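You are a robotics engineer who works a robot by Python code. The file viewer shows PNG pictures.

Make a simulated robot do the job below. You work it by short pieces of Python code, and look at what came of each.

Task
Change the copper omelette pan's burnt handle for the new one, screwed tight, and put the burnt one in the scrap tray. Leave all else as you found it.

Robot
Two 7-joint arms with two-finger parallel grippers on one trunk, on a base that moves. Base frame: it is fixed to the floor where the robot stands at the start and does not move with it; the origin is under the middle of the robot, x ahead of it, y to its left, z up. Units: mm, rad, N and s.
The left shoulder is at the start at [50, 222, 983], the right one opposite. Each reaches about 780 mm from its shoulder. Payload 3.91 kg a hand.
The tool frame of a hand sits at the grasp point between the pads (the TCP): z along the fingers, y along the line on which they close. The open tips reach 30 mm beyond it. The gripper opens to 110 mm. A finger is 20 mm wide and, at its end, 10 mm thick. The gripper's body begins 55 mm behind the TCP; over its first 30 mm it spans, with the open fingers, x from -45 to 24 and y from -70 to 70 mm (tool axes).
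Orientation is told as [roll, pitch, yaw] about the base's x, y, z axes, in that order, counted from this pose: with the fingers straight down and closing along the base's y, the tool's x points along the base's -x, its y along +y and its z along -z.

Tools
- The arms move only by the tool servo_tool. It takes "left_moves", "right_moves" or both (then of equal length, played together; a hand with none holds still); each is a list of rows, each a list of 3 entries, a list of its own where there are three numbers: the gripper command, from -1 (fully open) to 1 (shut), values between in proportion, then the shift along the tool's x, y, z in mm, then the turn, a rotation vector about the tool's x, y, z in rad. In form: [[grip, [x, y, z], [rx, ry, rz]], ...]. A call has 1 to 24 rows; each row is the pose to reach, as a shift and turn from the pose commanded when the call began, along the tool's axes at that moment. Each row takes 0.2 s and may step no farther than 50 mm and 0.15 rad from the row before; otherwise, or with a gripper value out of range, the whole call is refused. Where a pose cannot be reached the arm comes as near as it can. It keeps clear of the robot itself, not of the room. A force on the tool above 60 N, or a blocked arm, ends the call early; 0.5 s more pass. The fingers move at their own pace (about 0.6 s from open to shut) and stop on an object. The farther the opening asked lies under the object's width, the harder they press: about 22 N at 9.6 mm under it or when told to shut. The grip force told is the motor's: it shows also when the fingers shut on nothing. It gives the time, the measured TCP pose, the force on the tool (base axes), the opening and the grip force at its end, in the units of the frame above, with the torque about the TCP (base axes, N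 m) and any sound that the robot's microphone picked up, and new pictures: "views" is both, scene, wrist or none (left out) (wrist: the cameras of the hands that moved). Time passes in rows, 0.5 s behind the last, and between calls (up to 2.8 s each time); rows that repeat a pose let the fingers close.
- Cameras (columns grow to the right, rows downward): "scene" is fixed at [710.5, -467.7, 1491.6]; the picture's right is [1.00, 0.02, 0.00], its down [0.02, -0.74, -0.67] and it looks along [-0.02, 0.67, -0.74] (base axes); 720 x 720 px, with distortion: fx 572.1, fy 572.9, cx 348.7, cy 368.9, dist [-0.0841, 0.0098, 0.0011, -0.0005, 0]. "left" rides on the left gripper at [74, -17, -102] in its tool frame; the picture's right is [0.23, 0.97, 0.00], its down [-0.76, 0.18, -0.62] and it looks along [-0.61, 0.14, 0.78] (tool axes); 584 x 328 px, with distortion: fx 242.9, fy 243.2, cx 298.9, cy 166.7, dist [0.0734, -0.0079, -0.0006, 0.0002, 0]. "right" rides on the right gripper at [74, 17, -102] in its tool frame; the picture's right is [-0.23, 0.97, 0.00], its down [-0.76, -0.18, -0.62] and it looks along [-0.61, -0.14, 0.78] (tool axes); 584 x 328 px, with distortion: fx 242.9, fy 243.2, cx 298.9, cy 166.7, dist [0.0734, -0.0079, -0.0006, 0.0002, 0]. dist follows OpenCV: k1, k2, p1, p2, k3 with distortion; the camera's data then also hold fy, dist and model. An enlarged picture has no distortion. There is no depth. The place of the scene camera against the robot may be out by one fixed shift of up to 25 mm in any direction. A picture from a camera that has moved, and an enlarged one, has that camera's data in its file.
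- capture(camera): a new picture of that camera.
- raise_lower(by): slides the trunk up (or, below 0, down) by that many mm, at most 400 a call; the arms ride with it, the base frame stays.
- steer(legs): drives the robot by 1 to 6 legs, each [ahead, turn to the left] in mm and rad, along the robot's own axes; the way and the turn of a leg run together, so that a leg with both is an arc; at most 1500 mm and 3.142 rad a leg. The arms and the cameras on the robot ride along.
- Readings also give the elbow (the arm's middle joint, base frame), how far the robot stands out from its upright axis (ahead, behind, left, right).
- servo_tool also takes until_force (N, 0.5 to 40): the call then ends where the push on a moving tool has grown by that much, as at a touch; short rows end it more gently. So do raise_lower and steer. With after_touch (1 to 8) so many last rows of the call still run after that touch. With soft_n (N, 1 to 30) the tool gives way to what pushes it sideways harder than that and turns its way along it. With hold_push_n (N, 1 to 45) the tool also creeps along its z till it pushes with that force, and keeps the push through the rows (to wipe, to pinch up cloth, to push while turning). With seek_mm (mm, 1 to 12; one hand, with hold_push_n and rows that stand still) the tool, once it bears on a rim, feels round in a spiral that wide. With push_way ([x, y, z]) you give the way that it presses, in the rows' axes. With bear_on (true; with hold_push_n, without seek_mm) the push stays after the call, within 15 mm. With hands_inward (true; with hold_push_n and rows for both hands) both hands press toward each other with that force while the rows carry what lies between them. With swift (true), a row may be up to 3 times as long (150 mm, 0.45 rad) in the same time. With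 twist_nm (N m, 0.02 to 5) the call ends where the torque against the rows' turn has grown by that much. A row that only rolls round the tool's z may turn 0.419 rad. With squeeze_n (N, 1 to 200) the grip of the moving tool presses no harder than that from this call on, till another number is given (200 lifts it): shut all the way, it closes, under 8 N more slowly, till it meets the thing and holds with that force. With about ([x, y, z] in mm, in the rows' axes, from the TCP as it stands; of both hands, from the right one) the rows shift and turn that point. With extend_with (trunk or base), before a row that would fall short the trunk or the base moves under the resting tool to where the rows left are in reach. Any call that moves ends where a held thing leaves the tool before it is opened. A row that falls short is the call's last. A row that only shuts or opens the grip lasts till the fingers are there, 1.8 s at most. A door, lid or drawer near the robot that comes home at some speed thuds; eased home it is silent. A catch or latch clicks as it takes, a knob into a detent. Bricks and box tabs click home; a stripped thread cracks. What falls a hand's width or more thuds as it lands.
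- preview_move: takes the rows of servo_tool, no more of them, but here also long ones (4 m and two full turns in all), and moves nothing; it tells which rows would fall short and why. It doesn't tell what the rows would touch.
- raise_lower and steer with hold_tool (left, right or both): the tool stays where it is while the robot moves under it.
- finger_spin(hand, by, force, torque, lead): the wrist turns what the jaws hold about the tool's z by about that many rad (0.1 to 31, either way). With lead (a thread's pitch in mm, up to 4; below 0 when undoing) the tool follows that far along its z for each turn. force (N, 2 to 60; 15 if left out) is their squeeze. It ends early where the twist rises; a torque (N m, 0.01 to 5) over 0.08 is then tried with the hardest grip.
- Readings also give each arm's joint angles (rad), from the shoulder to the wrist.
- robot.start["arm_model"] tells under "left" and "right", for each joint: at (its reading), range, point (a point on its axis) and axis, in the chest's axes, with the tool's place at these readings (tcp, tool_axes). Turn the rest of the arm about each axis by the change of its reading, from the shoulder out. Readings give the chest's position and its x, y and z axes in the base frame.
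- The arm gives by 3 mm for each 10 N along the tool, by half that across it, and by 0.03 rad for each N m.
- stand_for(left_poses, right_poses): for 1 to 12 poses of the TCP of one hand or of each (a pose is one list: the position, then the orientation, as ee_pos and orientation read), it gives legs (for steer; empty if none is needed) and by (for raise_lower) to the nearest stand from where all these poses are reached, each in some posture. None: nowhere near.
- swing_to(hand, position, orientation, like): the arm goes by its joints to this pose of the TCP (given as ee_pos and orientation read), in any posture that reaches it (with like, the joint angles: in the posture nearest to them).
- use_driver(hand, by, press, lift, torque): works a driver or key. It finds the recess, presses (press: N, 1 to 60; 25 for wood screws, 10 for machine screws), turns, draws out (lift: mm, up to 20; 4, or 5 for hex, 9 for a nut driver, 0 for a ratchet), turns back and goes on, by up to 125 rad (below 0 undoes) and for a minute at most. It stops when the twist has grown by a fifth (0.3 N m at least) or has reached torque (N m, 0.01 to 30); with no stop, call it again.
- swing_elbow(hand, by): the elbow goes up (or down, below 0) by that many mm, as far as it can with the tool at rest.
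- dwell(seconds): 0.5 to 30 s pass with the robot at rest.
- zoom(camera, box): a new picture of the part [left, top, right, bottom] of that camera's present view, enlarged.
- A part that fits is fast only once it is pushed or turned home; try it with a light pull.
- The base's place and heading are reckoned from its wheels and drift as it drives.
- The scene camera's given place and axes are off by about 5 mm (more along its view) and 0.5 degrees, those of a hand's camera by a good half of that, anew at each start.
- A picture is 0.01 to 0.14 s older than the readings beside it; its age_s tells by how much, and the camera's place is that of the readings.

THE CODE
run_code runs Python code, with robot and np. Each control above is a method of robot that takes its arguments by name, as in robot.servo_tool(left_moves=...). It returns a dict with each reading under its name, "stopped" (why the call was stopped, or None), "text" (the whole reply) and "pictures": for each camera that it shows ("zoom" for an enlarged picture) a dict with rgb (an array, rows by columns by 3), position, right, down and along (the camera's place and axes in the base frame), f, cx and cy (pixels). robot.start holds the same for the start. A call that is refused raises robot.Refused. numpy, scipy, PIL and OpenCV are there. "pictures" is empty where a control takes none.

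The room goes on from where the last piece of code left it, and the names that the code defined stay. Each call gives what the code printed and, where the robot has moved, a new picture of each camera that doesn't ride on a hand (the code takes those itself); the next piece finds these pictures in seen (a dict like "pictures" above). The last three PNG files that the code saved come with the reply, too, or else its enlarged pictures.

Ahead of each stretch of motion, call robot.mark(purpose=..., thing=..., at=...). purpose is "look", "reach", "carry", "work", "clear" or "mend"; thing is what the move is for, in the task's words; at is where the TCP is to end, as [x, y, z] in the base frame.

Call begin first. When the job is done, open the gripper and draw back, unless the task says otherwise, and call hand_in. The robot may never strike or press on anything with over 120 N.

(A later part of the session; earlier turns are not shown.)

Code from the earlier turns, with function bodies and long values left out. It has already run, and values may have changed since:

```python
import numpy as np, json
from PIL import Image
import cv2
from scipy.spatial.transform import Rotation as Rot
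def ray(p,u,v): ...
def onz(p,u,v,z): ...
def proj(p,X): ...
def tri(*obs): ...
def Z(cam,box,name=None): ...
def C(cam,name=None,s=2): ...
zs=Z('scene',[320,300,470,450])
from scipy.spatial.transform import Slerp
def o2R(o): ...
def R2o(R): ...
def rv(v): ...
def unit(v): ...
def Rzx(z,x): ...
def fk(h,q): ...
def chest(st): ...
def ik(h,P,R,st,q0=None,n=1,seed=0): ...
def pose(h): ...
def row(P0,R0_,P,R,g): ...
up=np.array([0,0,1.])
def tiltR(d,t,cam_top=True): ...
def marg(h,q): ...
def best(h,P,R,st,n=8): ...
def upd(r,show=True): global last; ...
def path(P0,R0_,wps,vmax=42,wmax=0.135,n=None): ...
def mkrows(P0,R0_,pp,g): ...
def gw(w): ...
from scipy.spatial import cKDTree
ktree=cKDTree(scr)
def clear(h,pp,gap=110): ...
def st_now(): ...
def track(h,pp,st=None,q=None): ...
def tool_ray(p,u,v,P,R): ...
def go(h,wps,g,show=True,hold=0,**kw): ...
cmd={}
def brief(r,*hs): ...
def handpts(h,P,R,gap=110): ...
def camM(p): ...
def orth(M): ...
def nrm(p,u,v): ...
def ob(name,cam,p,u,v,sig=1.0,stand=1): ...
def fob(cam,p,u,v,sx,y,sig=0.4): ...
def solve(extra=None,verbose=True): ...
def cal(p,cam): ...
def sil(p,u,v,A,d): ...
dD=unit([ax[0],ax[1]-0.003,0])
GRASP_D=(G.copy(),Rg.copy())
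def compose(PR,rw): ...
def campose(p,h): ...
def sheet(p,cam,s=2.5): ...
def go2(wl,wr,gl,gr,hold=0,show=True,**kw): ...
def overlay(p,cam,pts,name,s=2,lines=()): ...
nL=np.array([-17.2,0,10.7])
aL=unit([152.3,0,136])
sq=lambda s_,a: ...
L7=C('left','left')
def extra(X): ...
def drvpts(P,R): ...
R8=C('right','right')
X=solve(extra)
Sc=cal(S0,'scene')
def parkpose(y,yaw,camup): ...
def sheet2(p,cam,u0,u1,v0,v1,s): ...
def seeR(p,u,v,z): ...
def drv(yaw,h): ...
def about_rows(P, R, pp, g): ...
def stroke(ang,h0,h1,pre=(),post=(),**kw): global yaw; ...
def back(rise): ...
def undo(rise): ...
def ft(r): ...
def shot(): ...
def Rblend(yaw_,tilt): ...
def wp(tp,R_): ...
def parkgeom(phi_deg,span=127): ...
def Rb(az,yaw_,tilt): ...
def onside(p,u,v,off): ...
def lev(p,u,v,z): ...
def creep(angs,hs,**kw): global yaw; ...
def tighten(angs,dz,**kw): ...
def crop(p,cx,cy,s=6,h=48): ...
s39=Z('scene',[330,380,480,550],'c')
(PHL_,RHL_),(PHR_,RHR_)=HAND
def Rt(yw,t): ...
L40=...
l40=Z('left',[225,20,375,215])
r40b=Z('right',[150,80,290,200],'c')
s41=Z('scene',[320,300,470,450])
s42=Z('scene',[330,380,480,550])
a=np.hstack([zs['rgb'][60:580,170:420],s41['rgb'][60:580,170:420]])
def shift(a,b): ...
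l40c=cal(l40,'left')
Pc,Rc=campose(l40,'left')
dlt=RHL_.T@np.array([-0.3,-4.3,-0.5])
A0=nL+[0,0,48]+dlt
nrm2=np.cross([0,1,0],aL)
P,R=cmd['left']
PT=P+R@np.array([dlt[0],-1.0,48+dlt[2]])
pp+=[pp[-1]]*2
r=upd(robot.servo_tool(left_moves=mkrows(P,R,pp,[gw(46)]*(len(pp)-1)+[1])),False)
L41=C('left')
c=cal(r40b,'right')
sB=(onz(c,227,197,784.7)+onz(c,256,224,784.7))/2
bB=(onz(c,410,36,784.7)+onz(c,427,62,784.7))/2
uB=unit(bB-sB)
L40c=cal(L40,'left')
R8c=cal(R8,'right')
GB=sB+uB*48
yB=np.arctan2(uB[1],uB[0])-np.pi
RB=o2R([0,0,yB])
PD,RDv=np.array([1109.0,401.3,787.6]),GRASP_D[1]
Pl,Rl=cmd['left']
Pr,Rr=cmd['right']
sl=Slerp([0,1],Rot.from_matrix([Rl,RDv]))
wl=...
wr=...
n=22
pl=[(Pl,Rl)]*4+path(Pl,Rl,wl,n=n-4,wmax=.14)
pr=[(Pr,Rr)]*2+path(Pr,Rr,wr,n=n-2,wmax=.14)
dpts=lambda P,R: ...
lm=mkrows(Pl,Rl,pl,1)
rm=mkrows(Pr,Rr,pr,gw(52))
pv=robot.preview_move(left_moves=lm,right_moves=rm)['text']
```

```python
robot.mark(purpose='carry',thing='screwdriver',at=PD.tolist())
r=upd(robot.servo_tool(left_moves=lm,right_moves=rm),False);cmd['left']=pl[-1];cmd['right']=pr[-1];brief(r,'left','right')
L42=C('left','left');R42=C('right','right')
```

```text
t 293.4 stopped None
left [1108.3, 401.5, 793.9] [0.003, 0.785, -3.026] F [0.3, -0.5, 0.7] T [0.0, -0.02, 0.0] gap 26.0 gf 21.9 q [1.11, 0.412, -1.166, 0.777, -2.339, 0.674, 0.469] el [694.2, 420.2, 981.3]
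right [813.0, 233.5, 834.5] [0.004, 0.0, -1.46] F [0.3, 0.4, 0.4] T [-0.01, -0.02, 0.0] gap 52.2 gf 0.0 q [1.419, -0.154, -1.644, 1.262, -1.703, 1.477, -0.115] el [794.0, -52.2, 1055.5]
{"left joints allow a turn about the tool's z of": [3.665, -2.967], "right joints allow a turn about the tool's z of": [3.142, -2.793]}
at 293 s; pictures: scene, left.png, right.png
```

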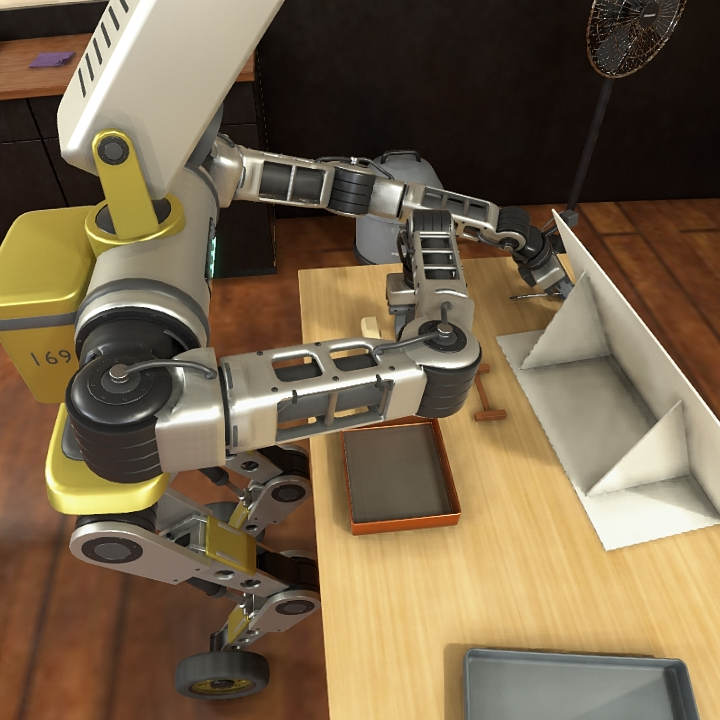

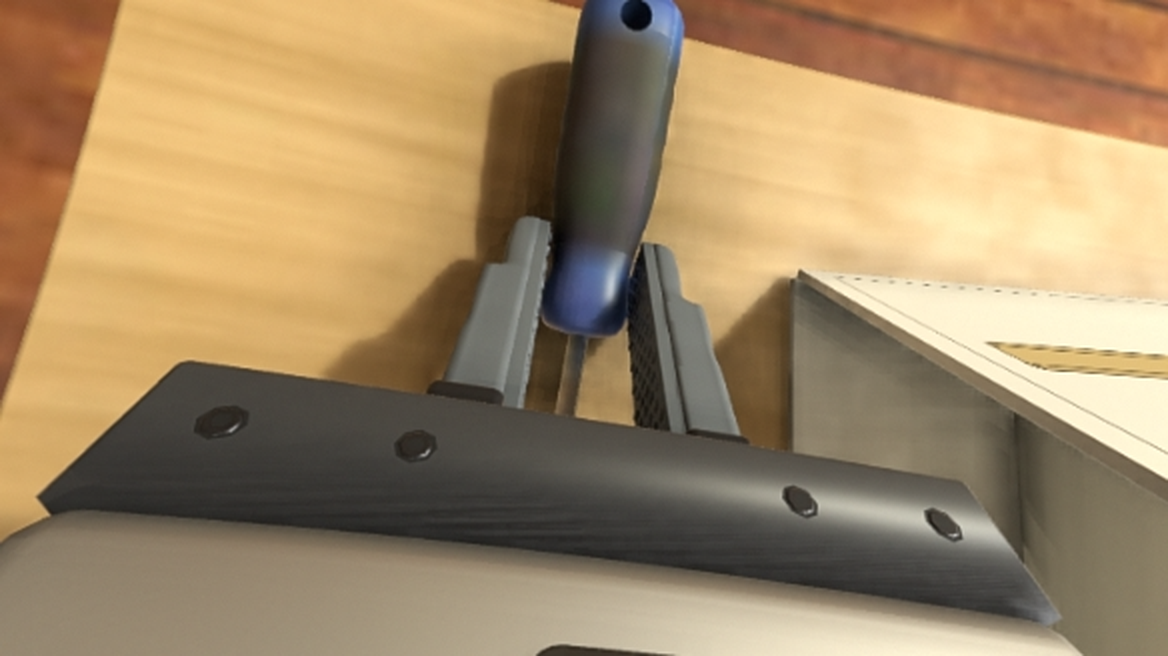

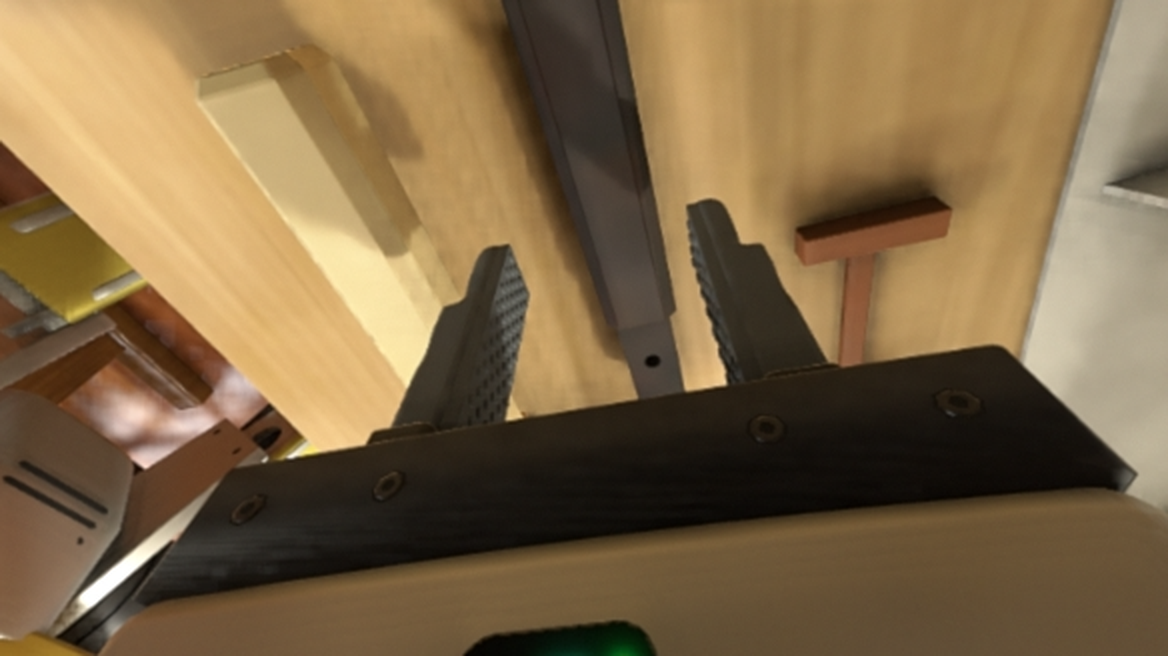

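```python
zt=834.5-784.7
a=(seeR(R42,519/2,2/2,zt)+seeR(R42,596/2,2/2,zt))/2;b=(seeR(R42,621/2,329/2,zt)+seeR(R42,669/2,317/2,zt))/2
print(a,b);y0_=a[1]+(b[1]-a[1])*(0-a[0])/(b[0]-a[0]);an=np.arctan2(a[1]-b[1],a[0]-b[0]);print(y0_,an)
Pl,Rl=cmd['left'];Pr,Rr=cmd['right']
PGB=Pr+Rr@np.array([0,y0_,41]);RGB=Rr@rv([0,0,an])
pr=path(Pr,Rr,[(PGB,RGB)],n=4);pr+=[pr[-1]]*2
pl=[(Pl-up*h,Rl) for h in (2,4,5.5,6.2,6.2,6.2)]
robot.mark(purpose='reach',thing='burnt handle',at=PGB.tolist())
r=upd(robot.servo_tool(left_moves=mkrows(Pl,Rl,pl,[1]*5+[gw(50)]),right_moves=mkrows(Pr,Rr,pr,[gw(48)]*5+[1])),False);cmd['left']=pl[-1];cmd['right']=pr[-1];brief(r,'left','right')
L43=C('left','left');R43=C('right','right')
```

```text
[60.7  2.5 49.8] [-45.7   6.7  49.8]
4.925595741760921 -0.0393710044331995
t 295.5 stopped None
left [1107.9, 402.7, 788.1] [0.004, 0.786, -3.028] F [0.3, 0.2, -0.6] T [0.01, 0.01, 0.0] gap 50.1 gf 0.3 q [1.105, 0.398, -1.168, 0.75, -2.335, 0.658, 0.459] el [695.3, 416.3, 981.1]
right [819.5, 235.6, 793.8] [0.004, 0.003, -1.414] F [0.0, 0.4, -0.2] T [0.02, -0.02, -0.03] gap 28.4 gf 21.6 q [1.351, -0.171, -1.698, 1.19, -1.744, 1.407, -0.199] el [783.3, -48.7, 1032.7]
{'left_mean force': [-0.76, 0.17, 1.48], 'right_mean force': [0.2, -0.14, -0.17], "left joints allow a turn about the tool's z of": [3.665, -2.967], "right joints allow a turn about the tool's z of": [3.316, -2.793]}
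at 296 s; pictures: scene, left.png, right.png
```

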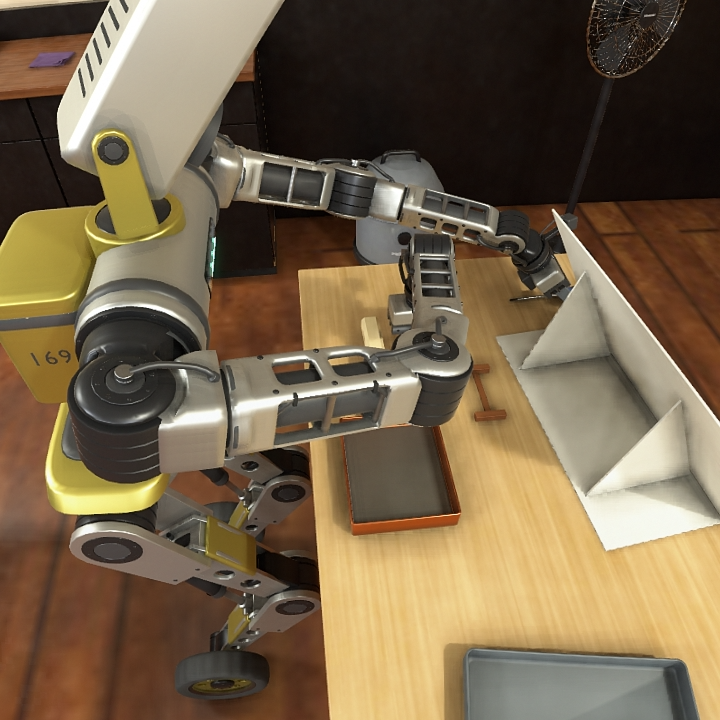

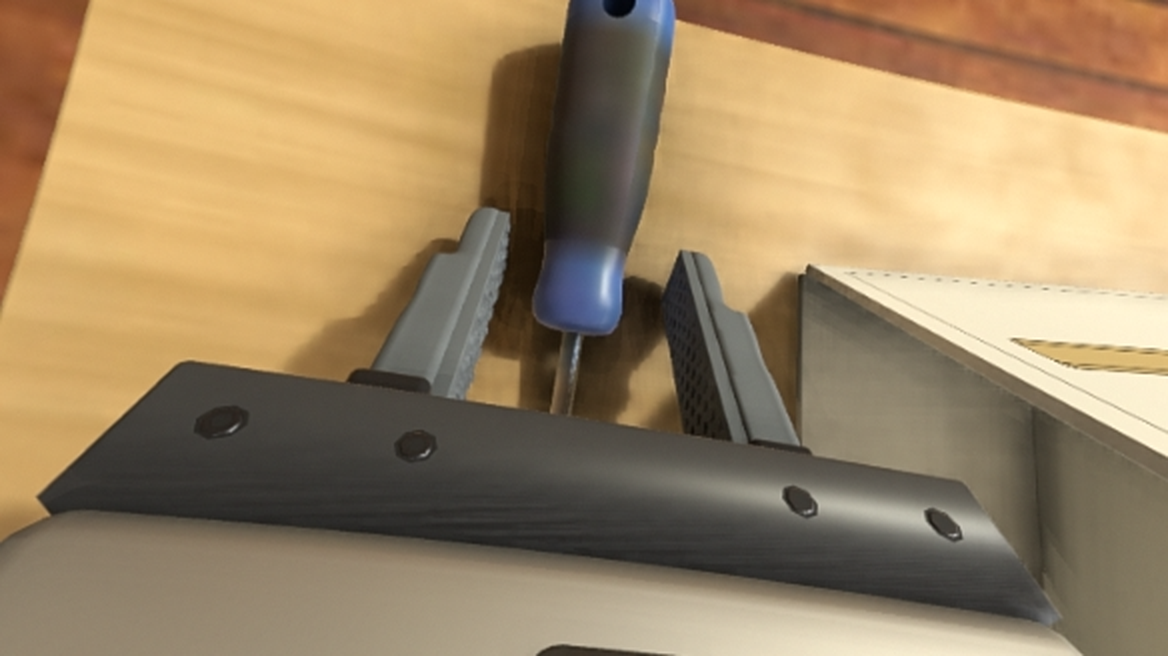

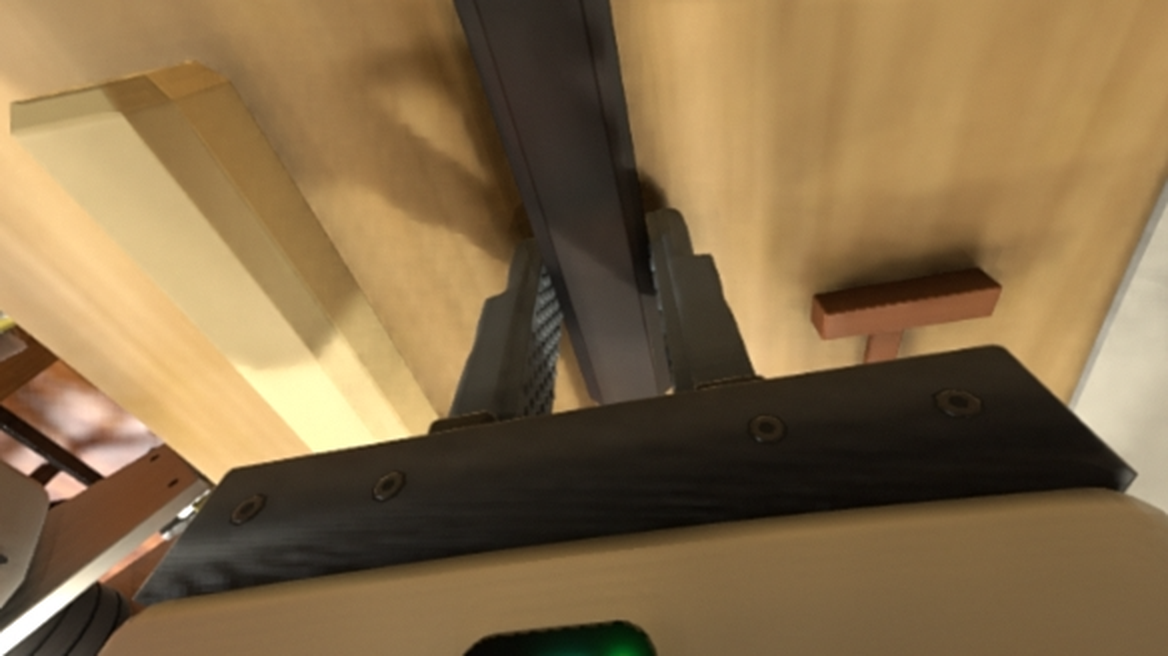

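```python
Pl,Rl=cmd['left'];Pr,Rr=cmd['right']
TC=np.array([973,-329,850.]);yT=-0.06-np.pi;RT=o2R([0,0,yT]);yr=R2o(Rr)[2]
wr=[(Pr+[0,-6,55],Rr),(np.array([845,60,880.]),o2R([0,0,yr+(yT-yr)*.33])),(np.array([905,-190,878.]),o2R([0,0,yr+(yT-yr)*.8])),(TC,RT)]
pr=path(Pr,Rr,wr,vmax=44);n=len(pr)
pl=path(Pl,Rl,[(Pl-Rl[:,2]*55+up*8,Rl),(np.array([985,415,905.]),Rl),(np.array([905,425,955.]),tiltR(dD,np.radians(35)))],n=n)
print(n,clear('left',pl,50),clear('right',pr,30))
print([int(cKDTree(handpts('left',*a,50)).query(handpts('right',*b,30))[0].min()) for a,b in zip(pl,pr)])
gl=[gw(50)]*7+list(np.linspace(gw(50),-1,n-7))
lm=mkrows(Pl,Rl,pl,gl);rm=mkrows(Pr,Rr,pr,1);pv=robot.preview_move(left_moves=lm,right_moves=rm)['text'];print(pv)
if 'every' in pv:
    robot.mark(purpose='carry',thing='burnt handle',at=[973,-329,797])
    r=upd(robot.servo_tool(left_moves=lm,right_moves=rm),False);cmd['left']=pl[-1];cmd['right']=pr[-1];brief(r,'left','right')
    R44=C('right','right');L44=C('left','left')
```

```text
17 [27, 28, 30, 33, 37, 43, 50, 58, 66, 74, 81, 87, 94, 101, 110, 121, 127] [155, 156, 153, 143, 136, 131, 126, 122, 118, 116, 115, 116, 122, 142, 173, 197, 208]
[86, 75, 67, 91, 134, 178, 226, 277, 326, 379, 418, 459, 501, 545, 589, 629, 652]
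every row is in reach
t 299.4 stopped None
left [903.7, 425.4, 954.8] [0.002, 0.608, -3.028] F [-0.3, -0.3, 0.3] T [0.01, 0.0, 0.03] gap 110.1 gf 0.0 q [1.124, 1.119, -1.005, 1.939, -2.098, 1.323, 0.737] el [552.7, 560.4, 1051.8]
right [975.6, -330.6, 849.8] [0.002, 0.005, 3.086] F [-0.2, 0.0, -1.3] T [-0.02, -0.01, 0.01] gap 28.4 gf 21.8 q [1.368, 1.121, -1.494, 1.279, -1.627, 1.442, 0.354] el [693.9, -393.2, 1075.6]
{"left joints allow a turn about the tool's z of": [3.84, -2.967], "right joints allow a turn about the tool's z of": [2.618, -3.316]}
at 299 s; pictures: scene, right.png, left.png
```

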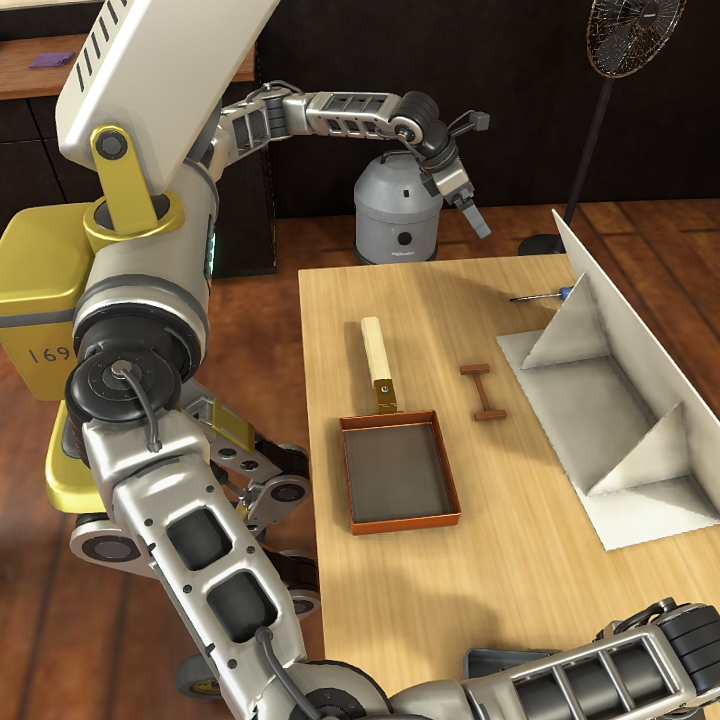

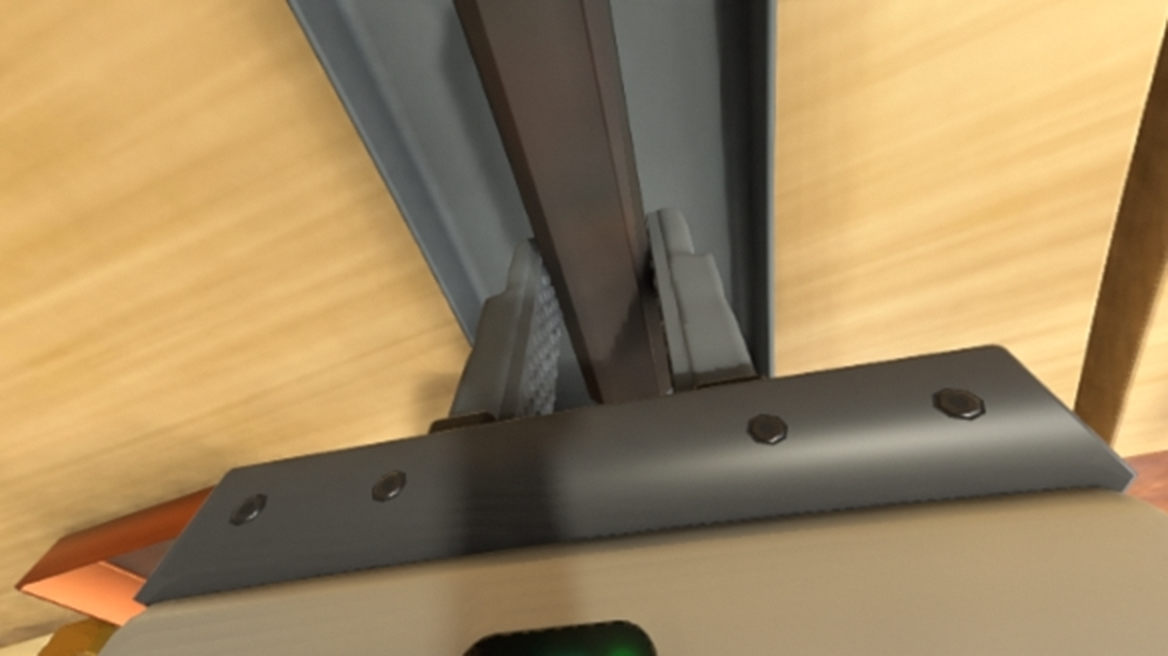

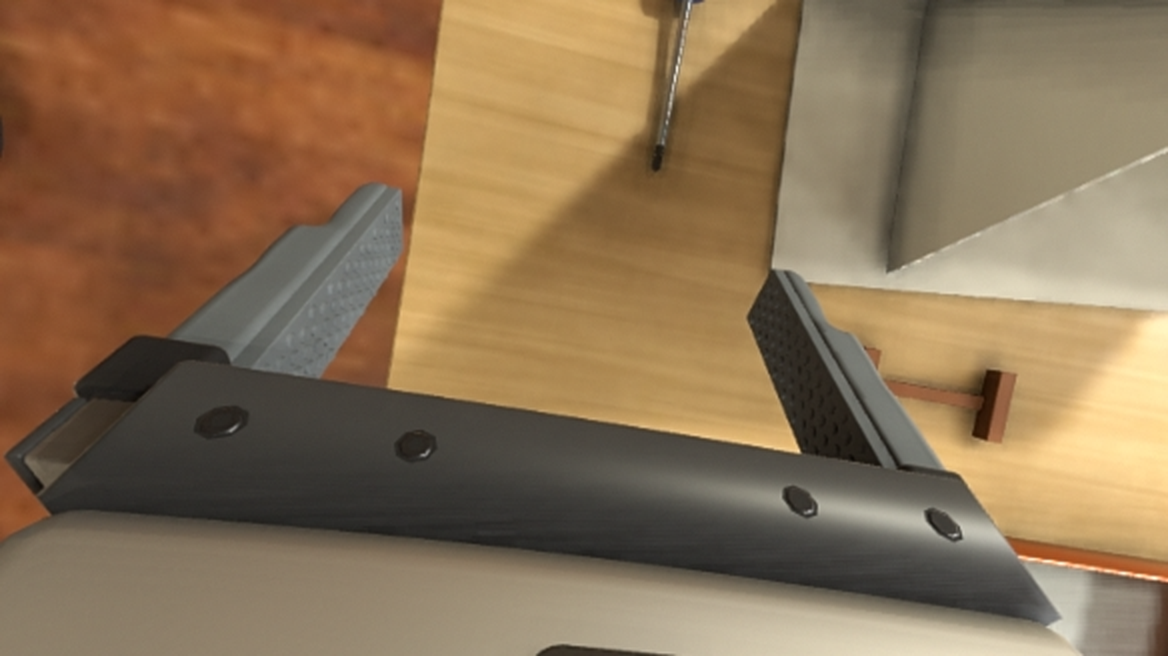

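```python
c=cal(R44,'right');q=[onz(c,u/2,v/2,785) for u,v in [(288,0),(470,340),(776,0),(773,377)]];print(np.array(q))
yl=np.interp(975,[q[1][0],q[0][0]],[q[1][1],q[0][1]]);yr_=np.interp(975,[q[3][0],q[2][0]],[q[3][1],q[2][1]]);print(yl,yr_)
P,R=cmd['right'];PT=np.array([P[0],P[1]+((yl+yr_)/2-campose(R44,'right')[0][1]),806.]);print(PT)
pp=path(P,R,[(PT,R)],vmax=20)
r=upd(robot.servo_tool(right_moves=mkrows(P,R,pp,1)),False);cmd['right']=pp[-1];brief(r,'right')
if r['stopped'] is None and r['right_wrist_force'][2]<2:
    pp=[(PT-up*h,R) for h in (4,7,9,11,13)]
    r=upd(robot.servo_tool(right_moves=mkrows(PT,R,pp,1),until_force=2.5),False);brief(r,'right')
R45=C('right','right')
```

```text
[[1054.  -263.5  785. ]
 [ 930.8 -256.5  785. ]
 [1016.5 -392.4  785. ]
 [ 869.4 -382.4  785. ]]
-259.02520528725853 -389.61421008841967
[ 973.  -323.8  806. ]
t 300.5 stopped None
right [974.3, -323.4, 805.7] [0.002, 0.005, 3.086] F [-0.5, -0.1, -0.9] T [-0.02, 0.01, -0.02] gap 28.4 gf 21.9 q [1.283, 1.084, -1.511, 1.246, -1.641, 1.339, 0.363] el [702.5, -383.4, 1061.8]
{"right joints allow a turn about the tool's z of": [2.618, -3.316]}
t 301.8 stopped stopped in row 4 (right hand): the force on the tool changed by as much as was asked; the commanded pose now lies on the row's line, as far along as the tool got
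right [974.8, -324.4, 798.6] [0.002, 0.005, 3.086] F [-0.3, 1.0, 0.4] T [0.0, 0.05, 0.06] gap 28.4 gf 22.1 q [1.269, 1.079, -1.513, 1.236, -1.641, 1.325, 0.356] el [702.9, -387.4, 1058.4]
{"right joints allow a turn about the tool's z of": [2.618, -3.316], 'stopped in row 4 (right hand)': "the force on the tool changed by as much as was asked; the commanded pose now lies on the row's line, as far along as the tool got"}
at 302 s; pictures: scene, right.png
```

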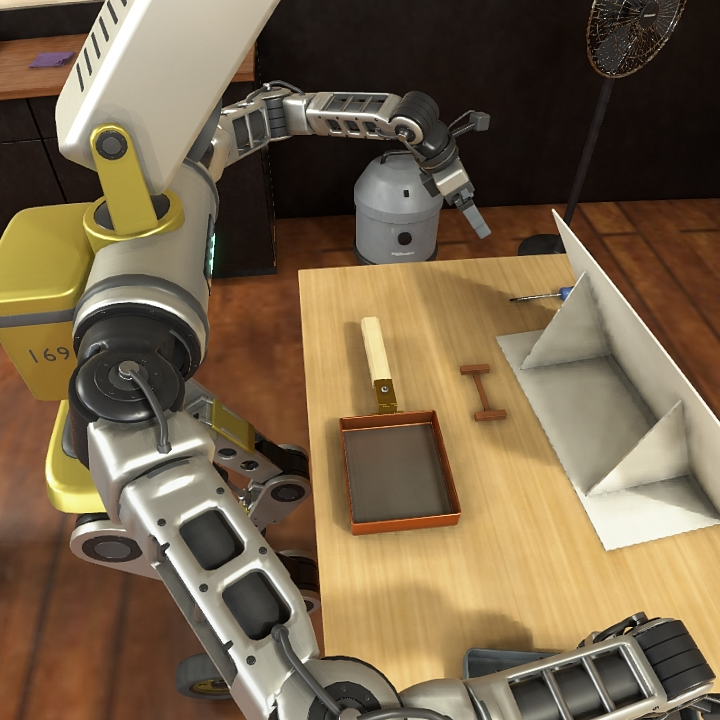

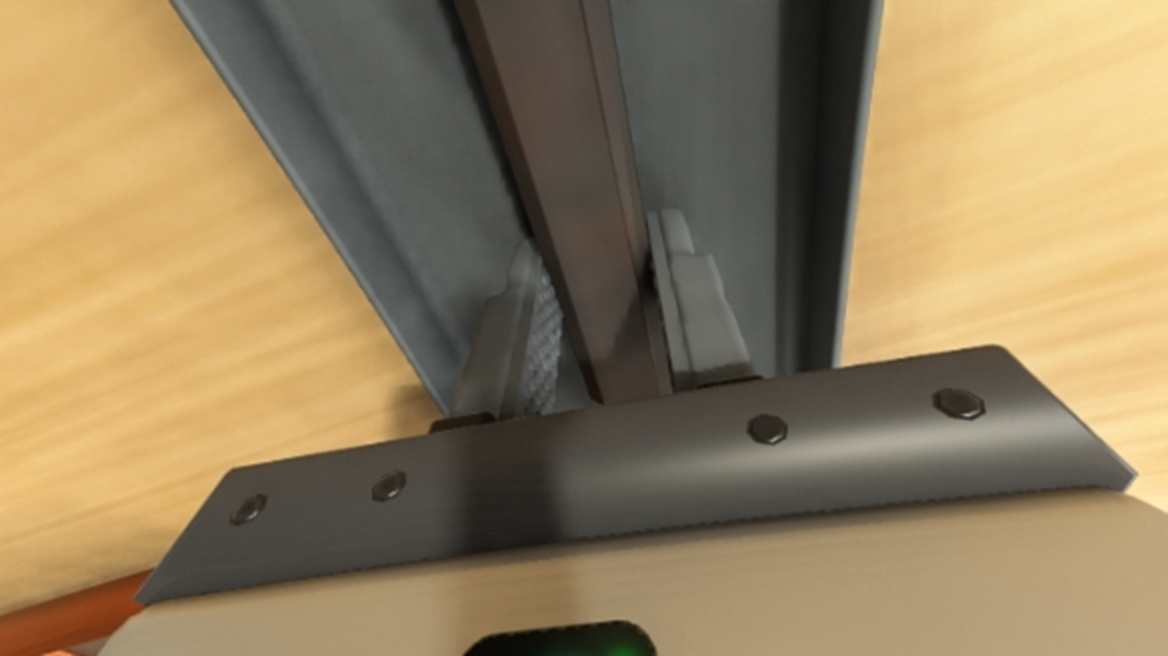

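```python
P,R=pose('right');PE=np.array([900,-320,985.]);RE=rv([0,-0.3,0])@R
pp=[(P,R)]+path(P,R,[(P+up*60,R),(PE,RE)],vmax=36)
g=[gw(56)]*4+list(np.linspace(gw(56),-1,len(pp)-4))
robot.mark(purpose='clear',thing='burnt handle',at=PE.tolist())
r=upd(robot.servo_tool(right_moves=mkrows(P,R,pp,g)),False);brief(r,'left','right')
R46=C('right','right');s46=Z('scene',[320,270,620,570],'a');s47=Z('scene',[362,365,412,415],'b')
```

```text
t 304.1 stopped None
left [903.9, 425.6, 954.6] [0.002, 0.608, -3.028] F [0.1, -0.5, 0.1] T [0.01, 0.01, -0.01] gap 110.1 gf 0.1 q [1.124, 1.117, -1.005, 1.937, -2.098, 1.323, 0.737] el [554.7, 559.0, 1053.1]
right [899.4, -318.9, 984.8] [-0.016, 0.305, 3.083] F [-0.7, -0.5, 0.2] T [0.0, -0.03, 0.0] gap 109.7 gf 0.0 q [1.511, 1.527, -1.302, 1.918, -1.656, 1.506, 0.583] el [589.2, -445.0, 1107.4]
{"right joints allow a turn about the tool's z of": [2.269, -3.491]}
at 304 s; pictures: scene, right.png, a.png, b.png
```

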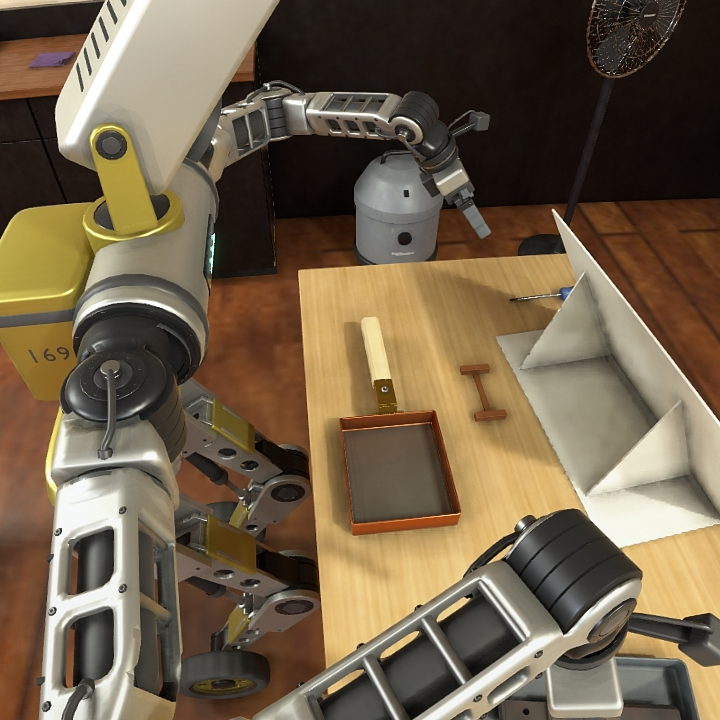

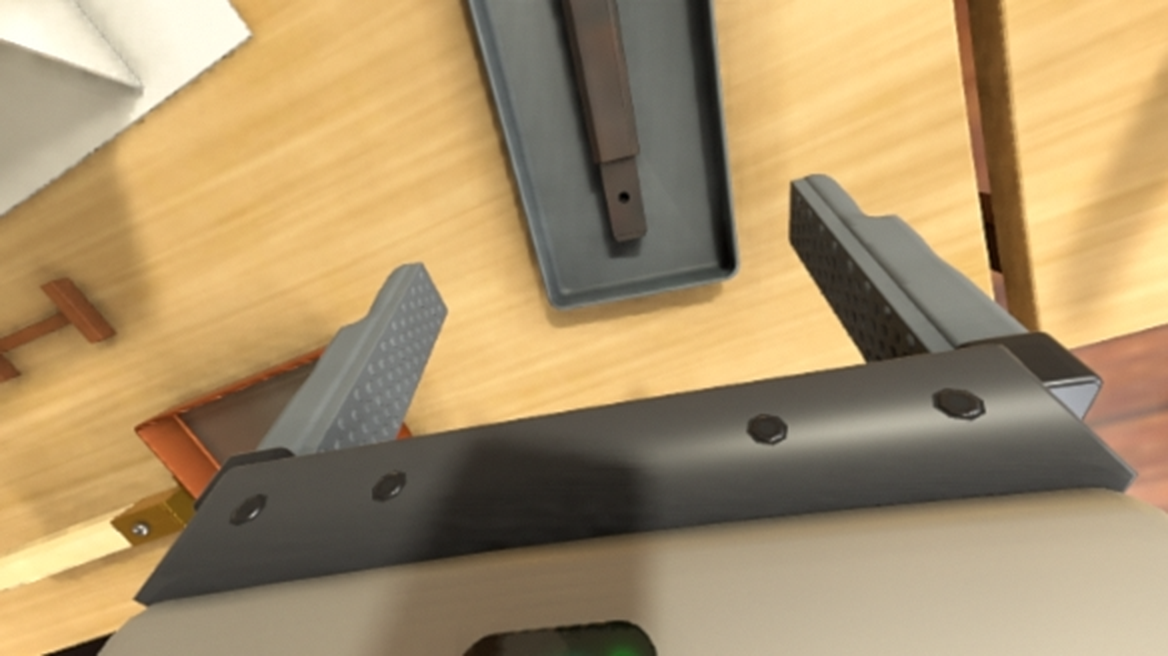

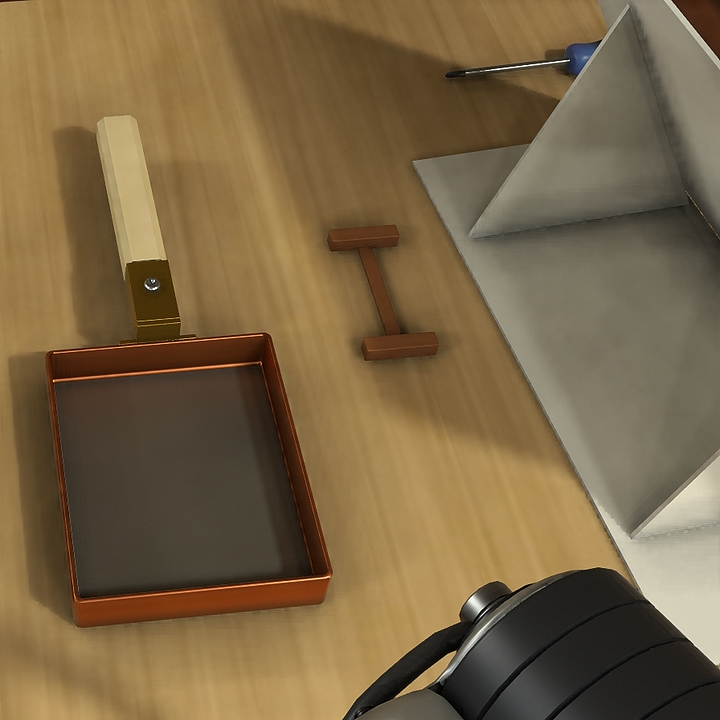

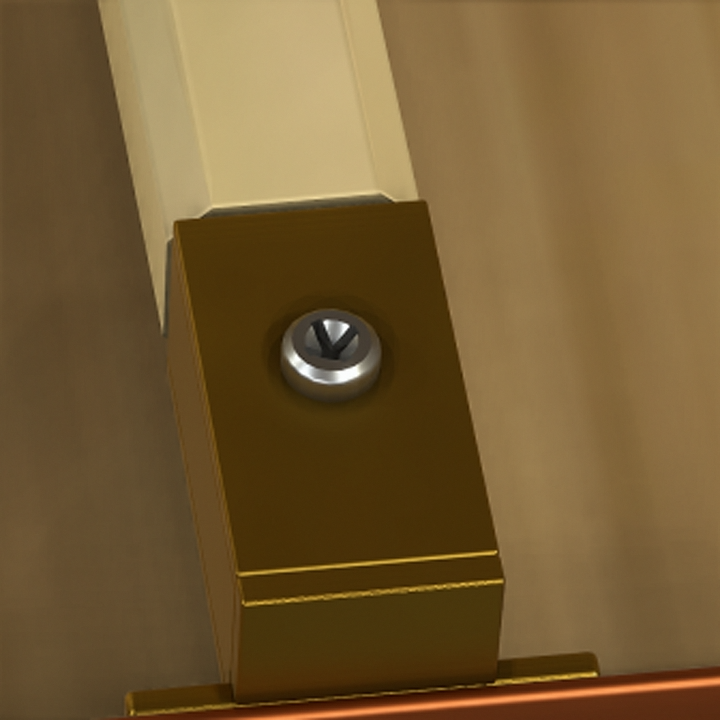

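```python
s48=Z('scene',[560,600,720,720],'a')
c=cal(R46,'right');print('tang end',onz(c,629/2,238/2,785),'tray near end',onz(c,557/2,303/2,787),onz(c,733/2,272/2,787))
print('driver tip now',onz(cal(s46,'scene'),445,75,764),'was',X['tip'])
```

```text
tang end [ 878.  -315.6  785. ] tray near end [ 847.9 -256.4  787. ] [ 839.1 -375.5  787. ]
driver tip now [1004.8  390.3  764. ] was [1003.6  386.8  764.3]
at 304 s; pictures: a.png
```

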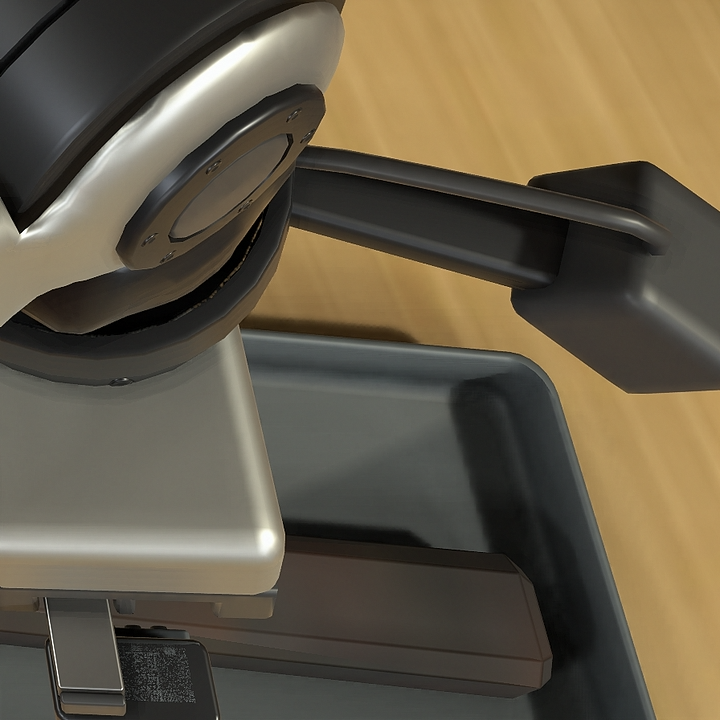

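Request:
hand_in()

```text
Handed in.
```

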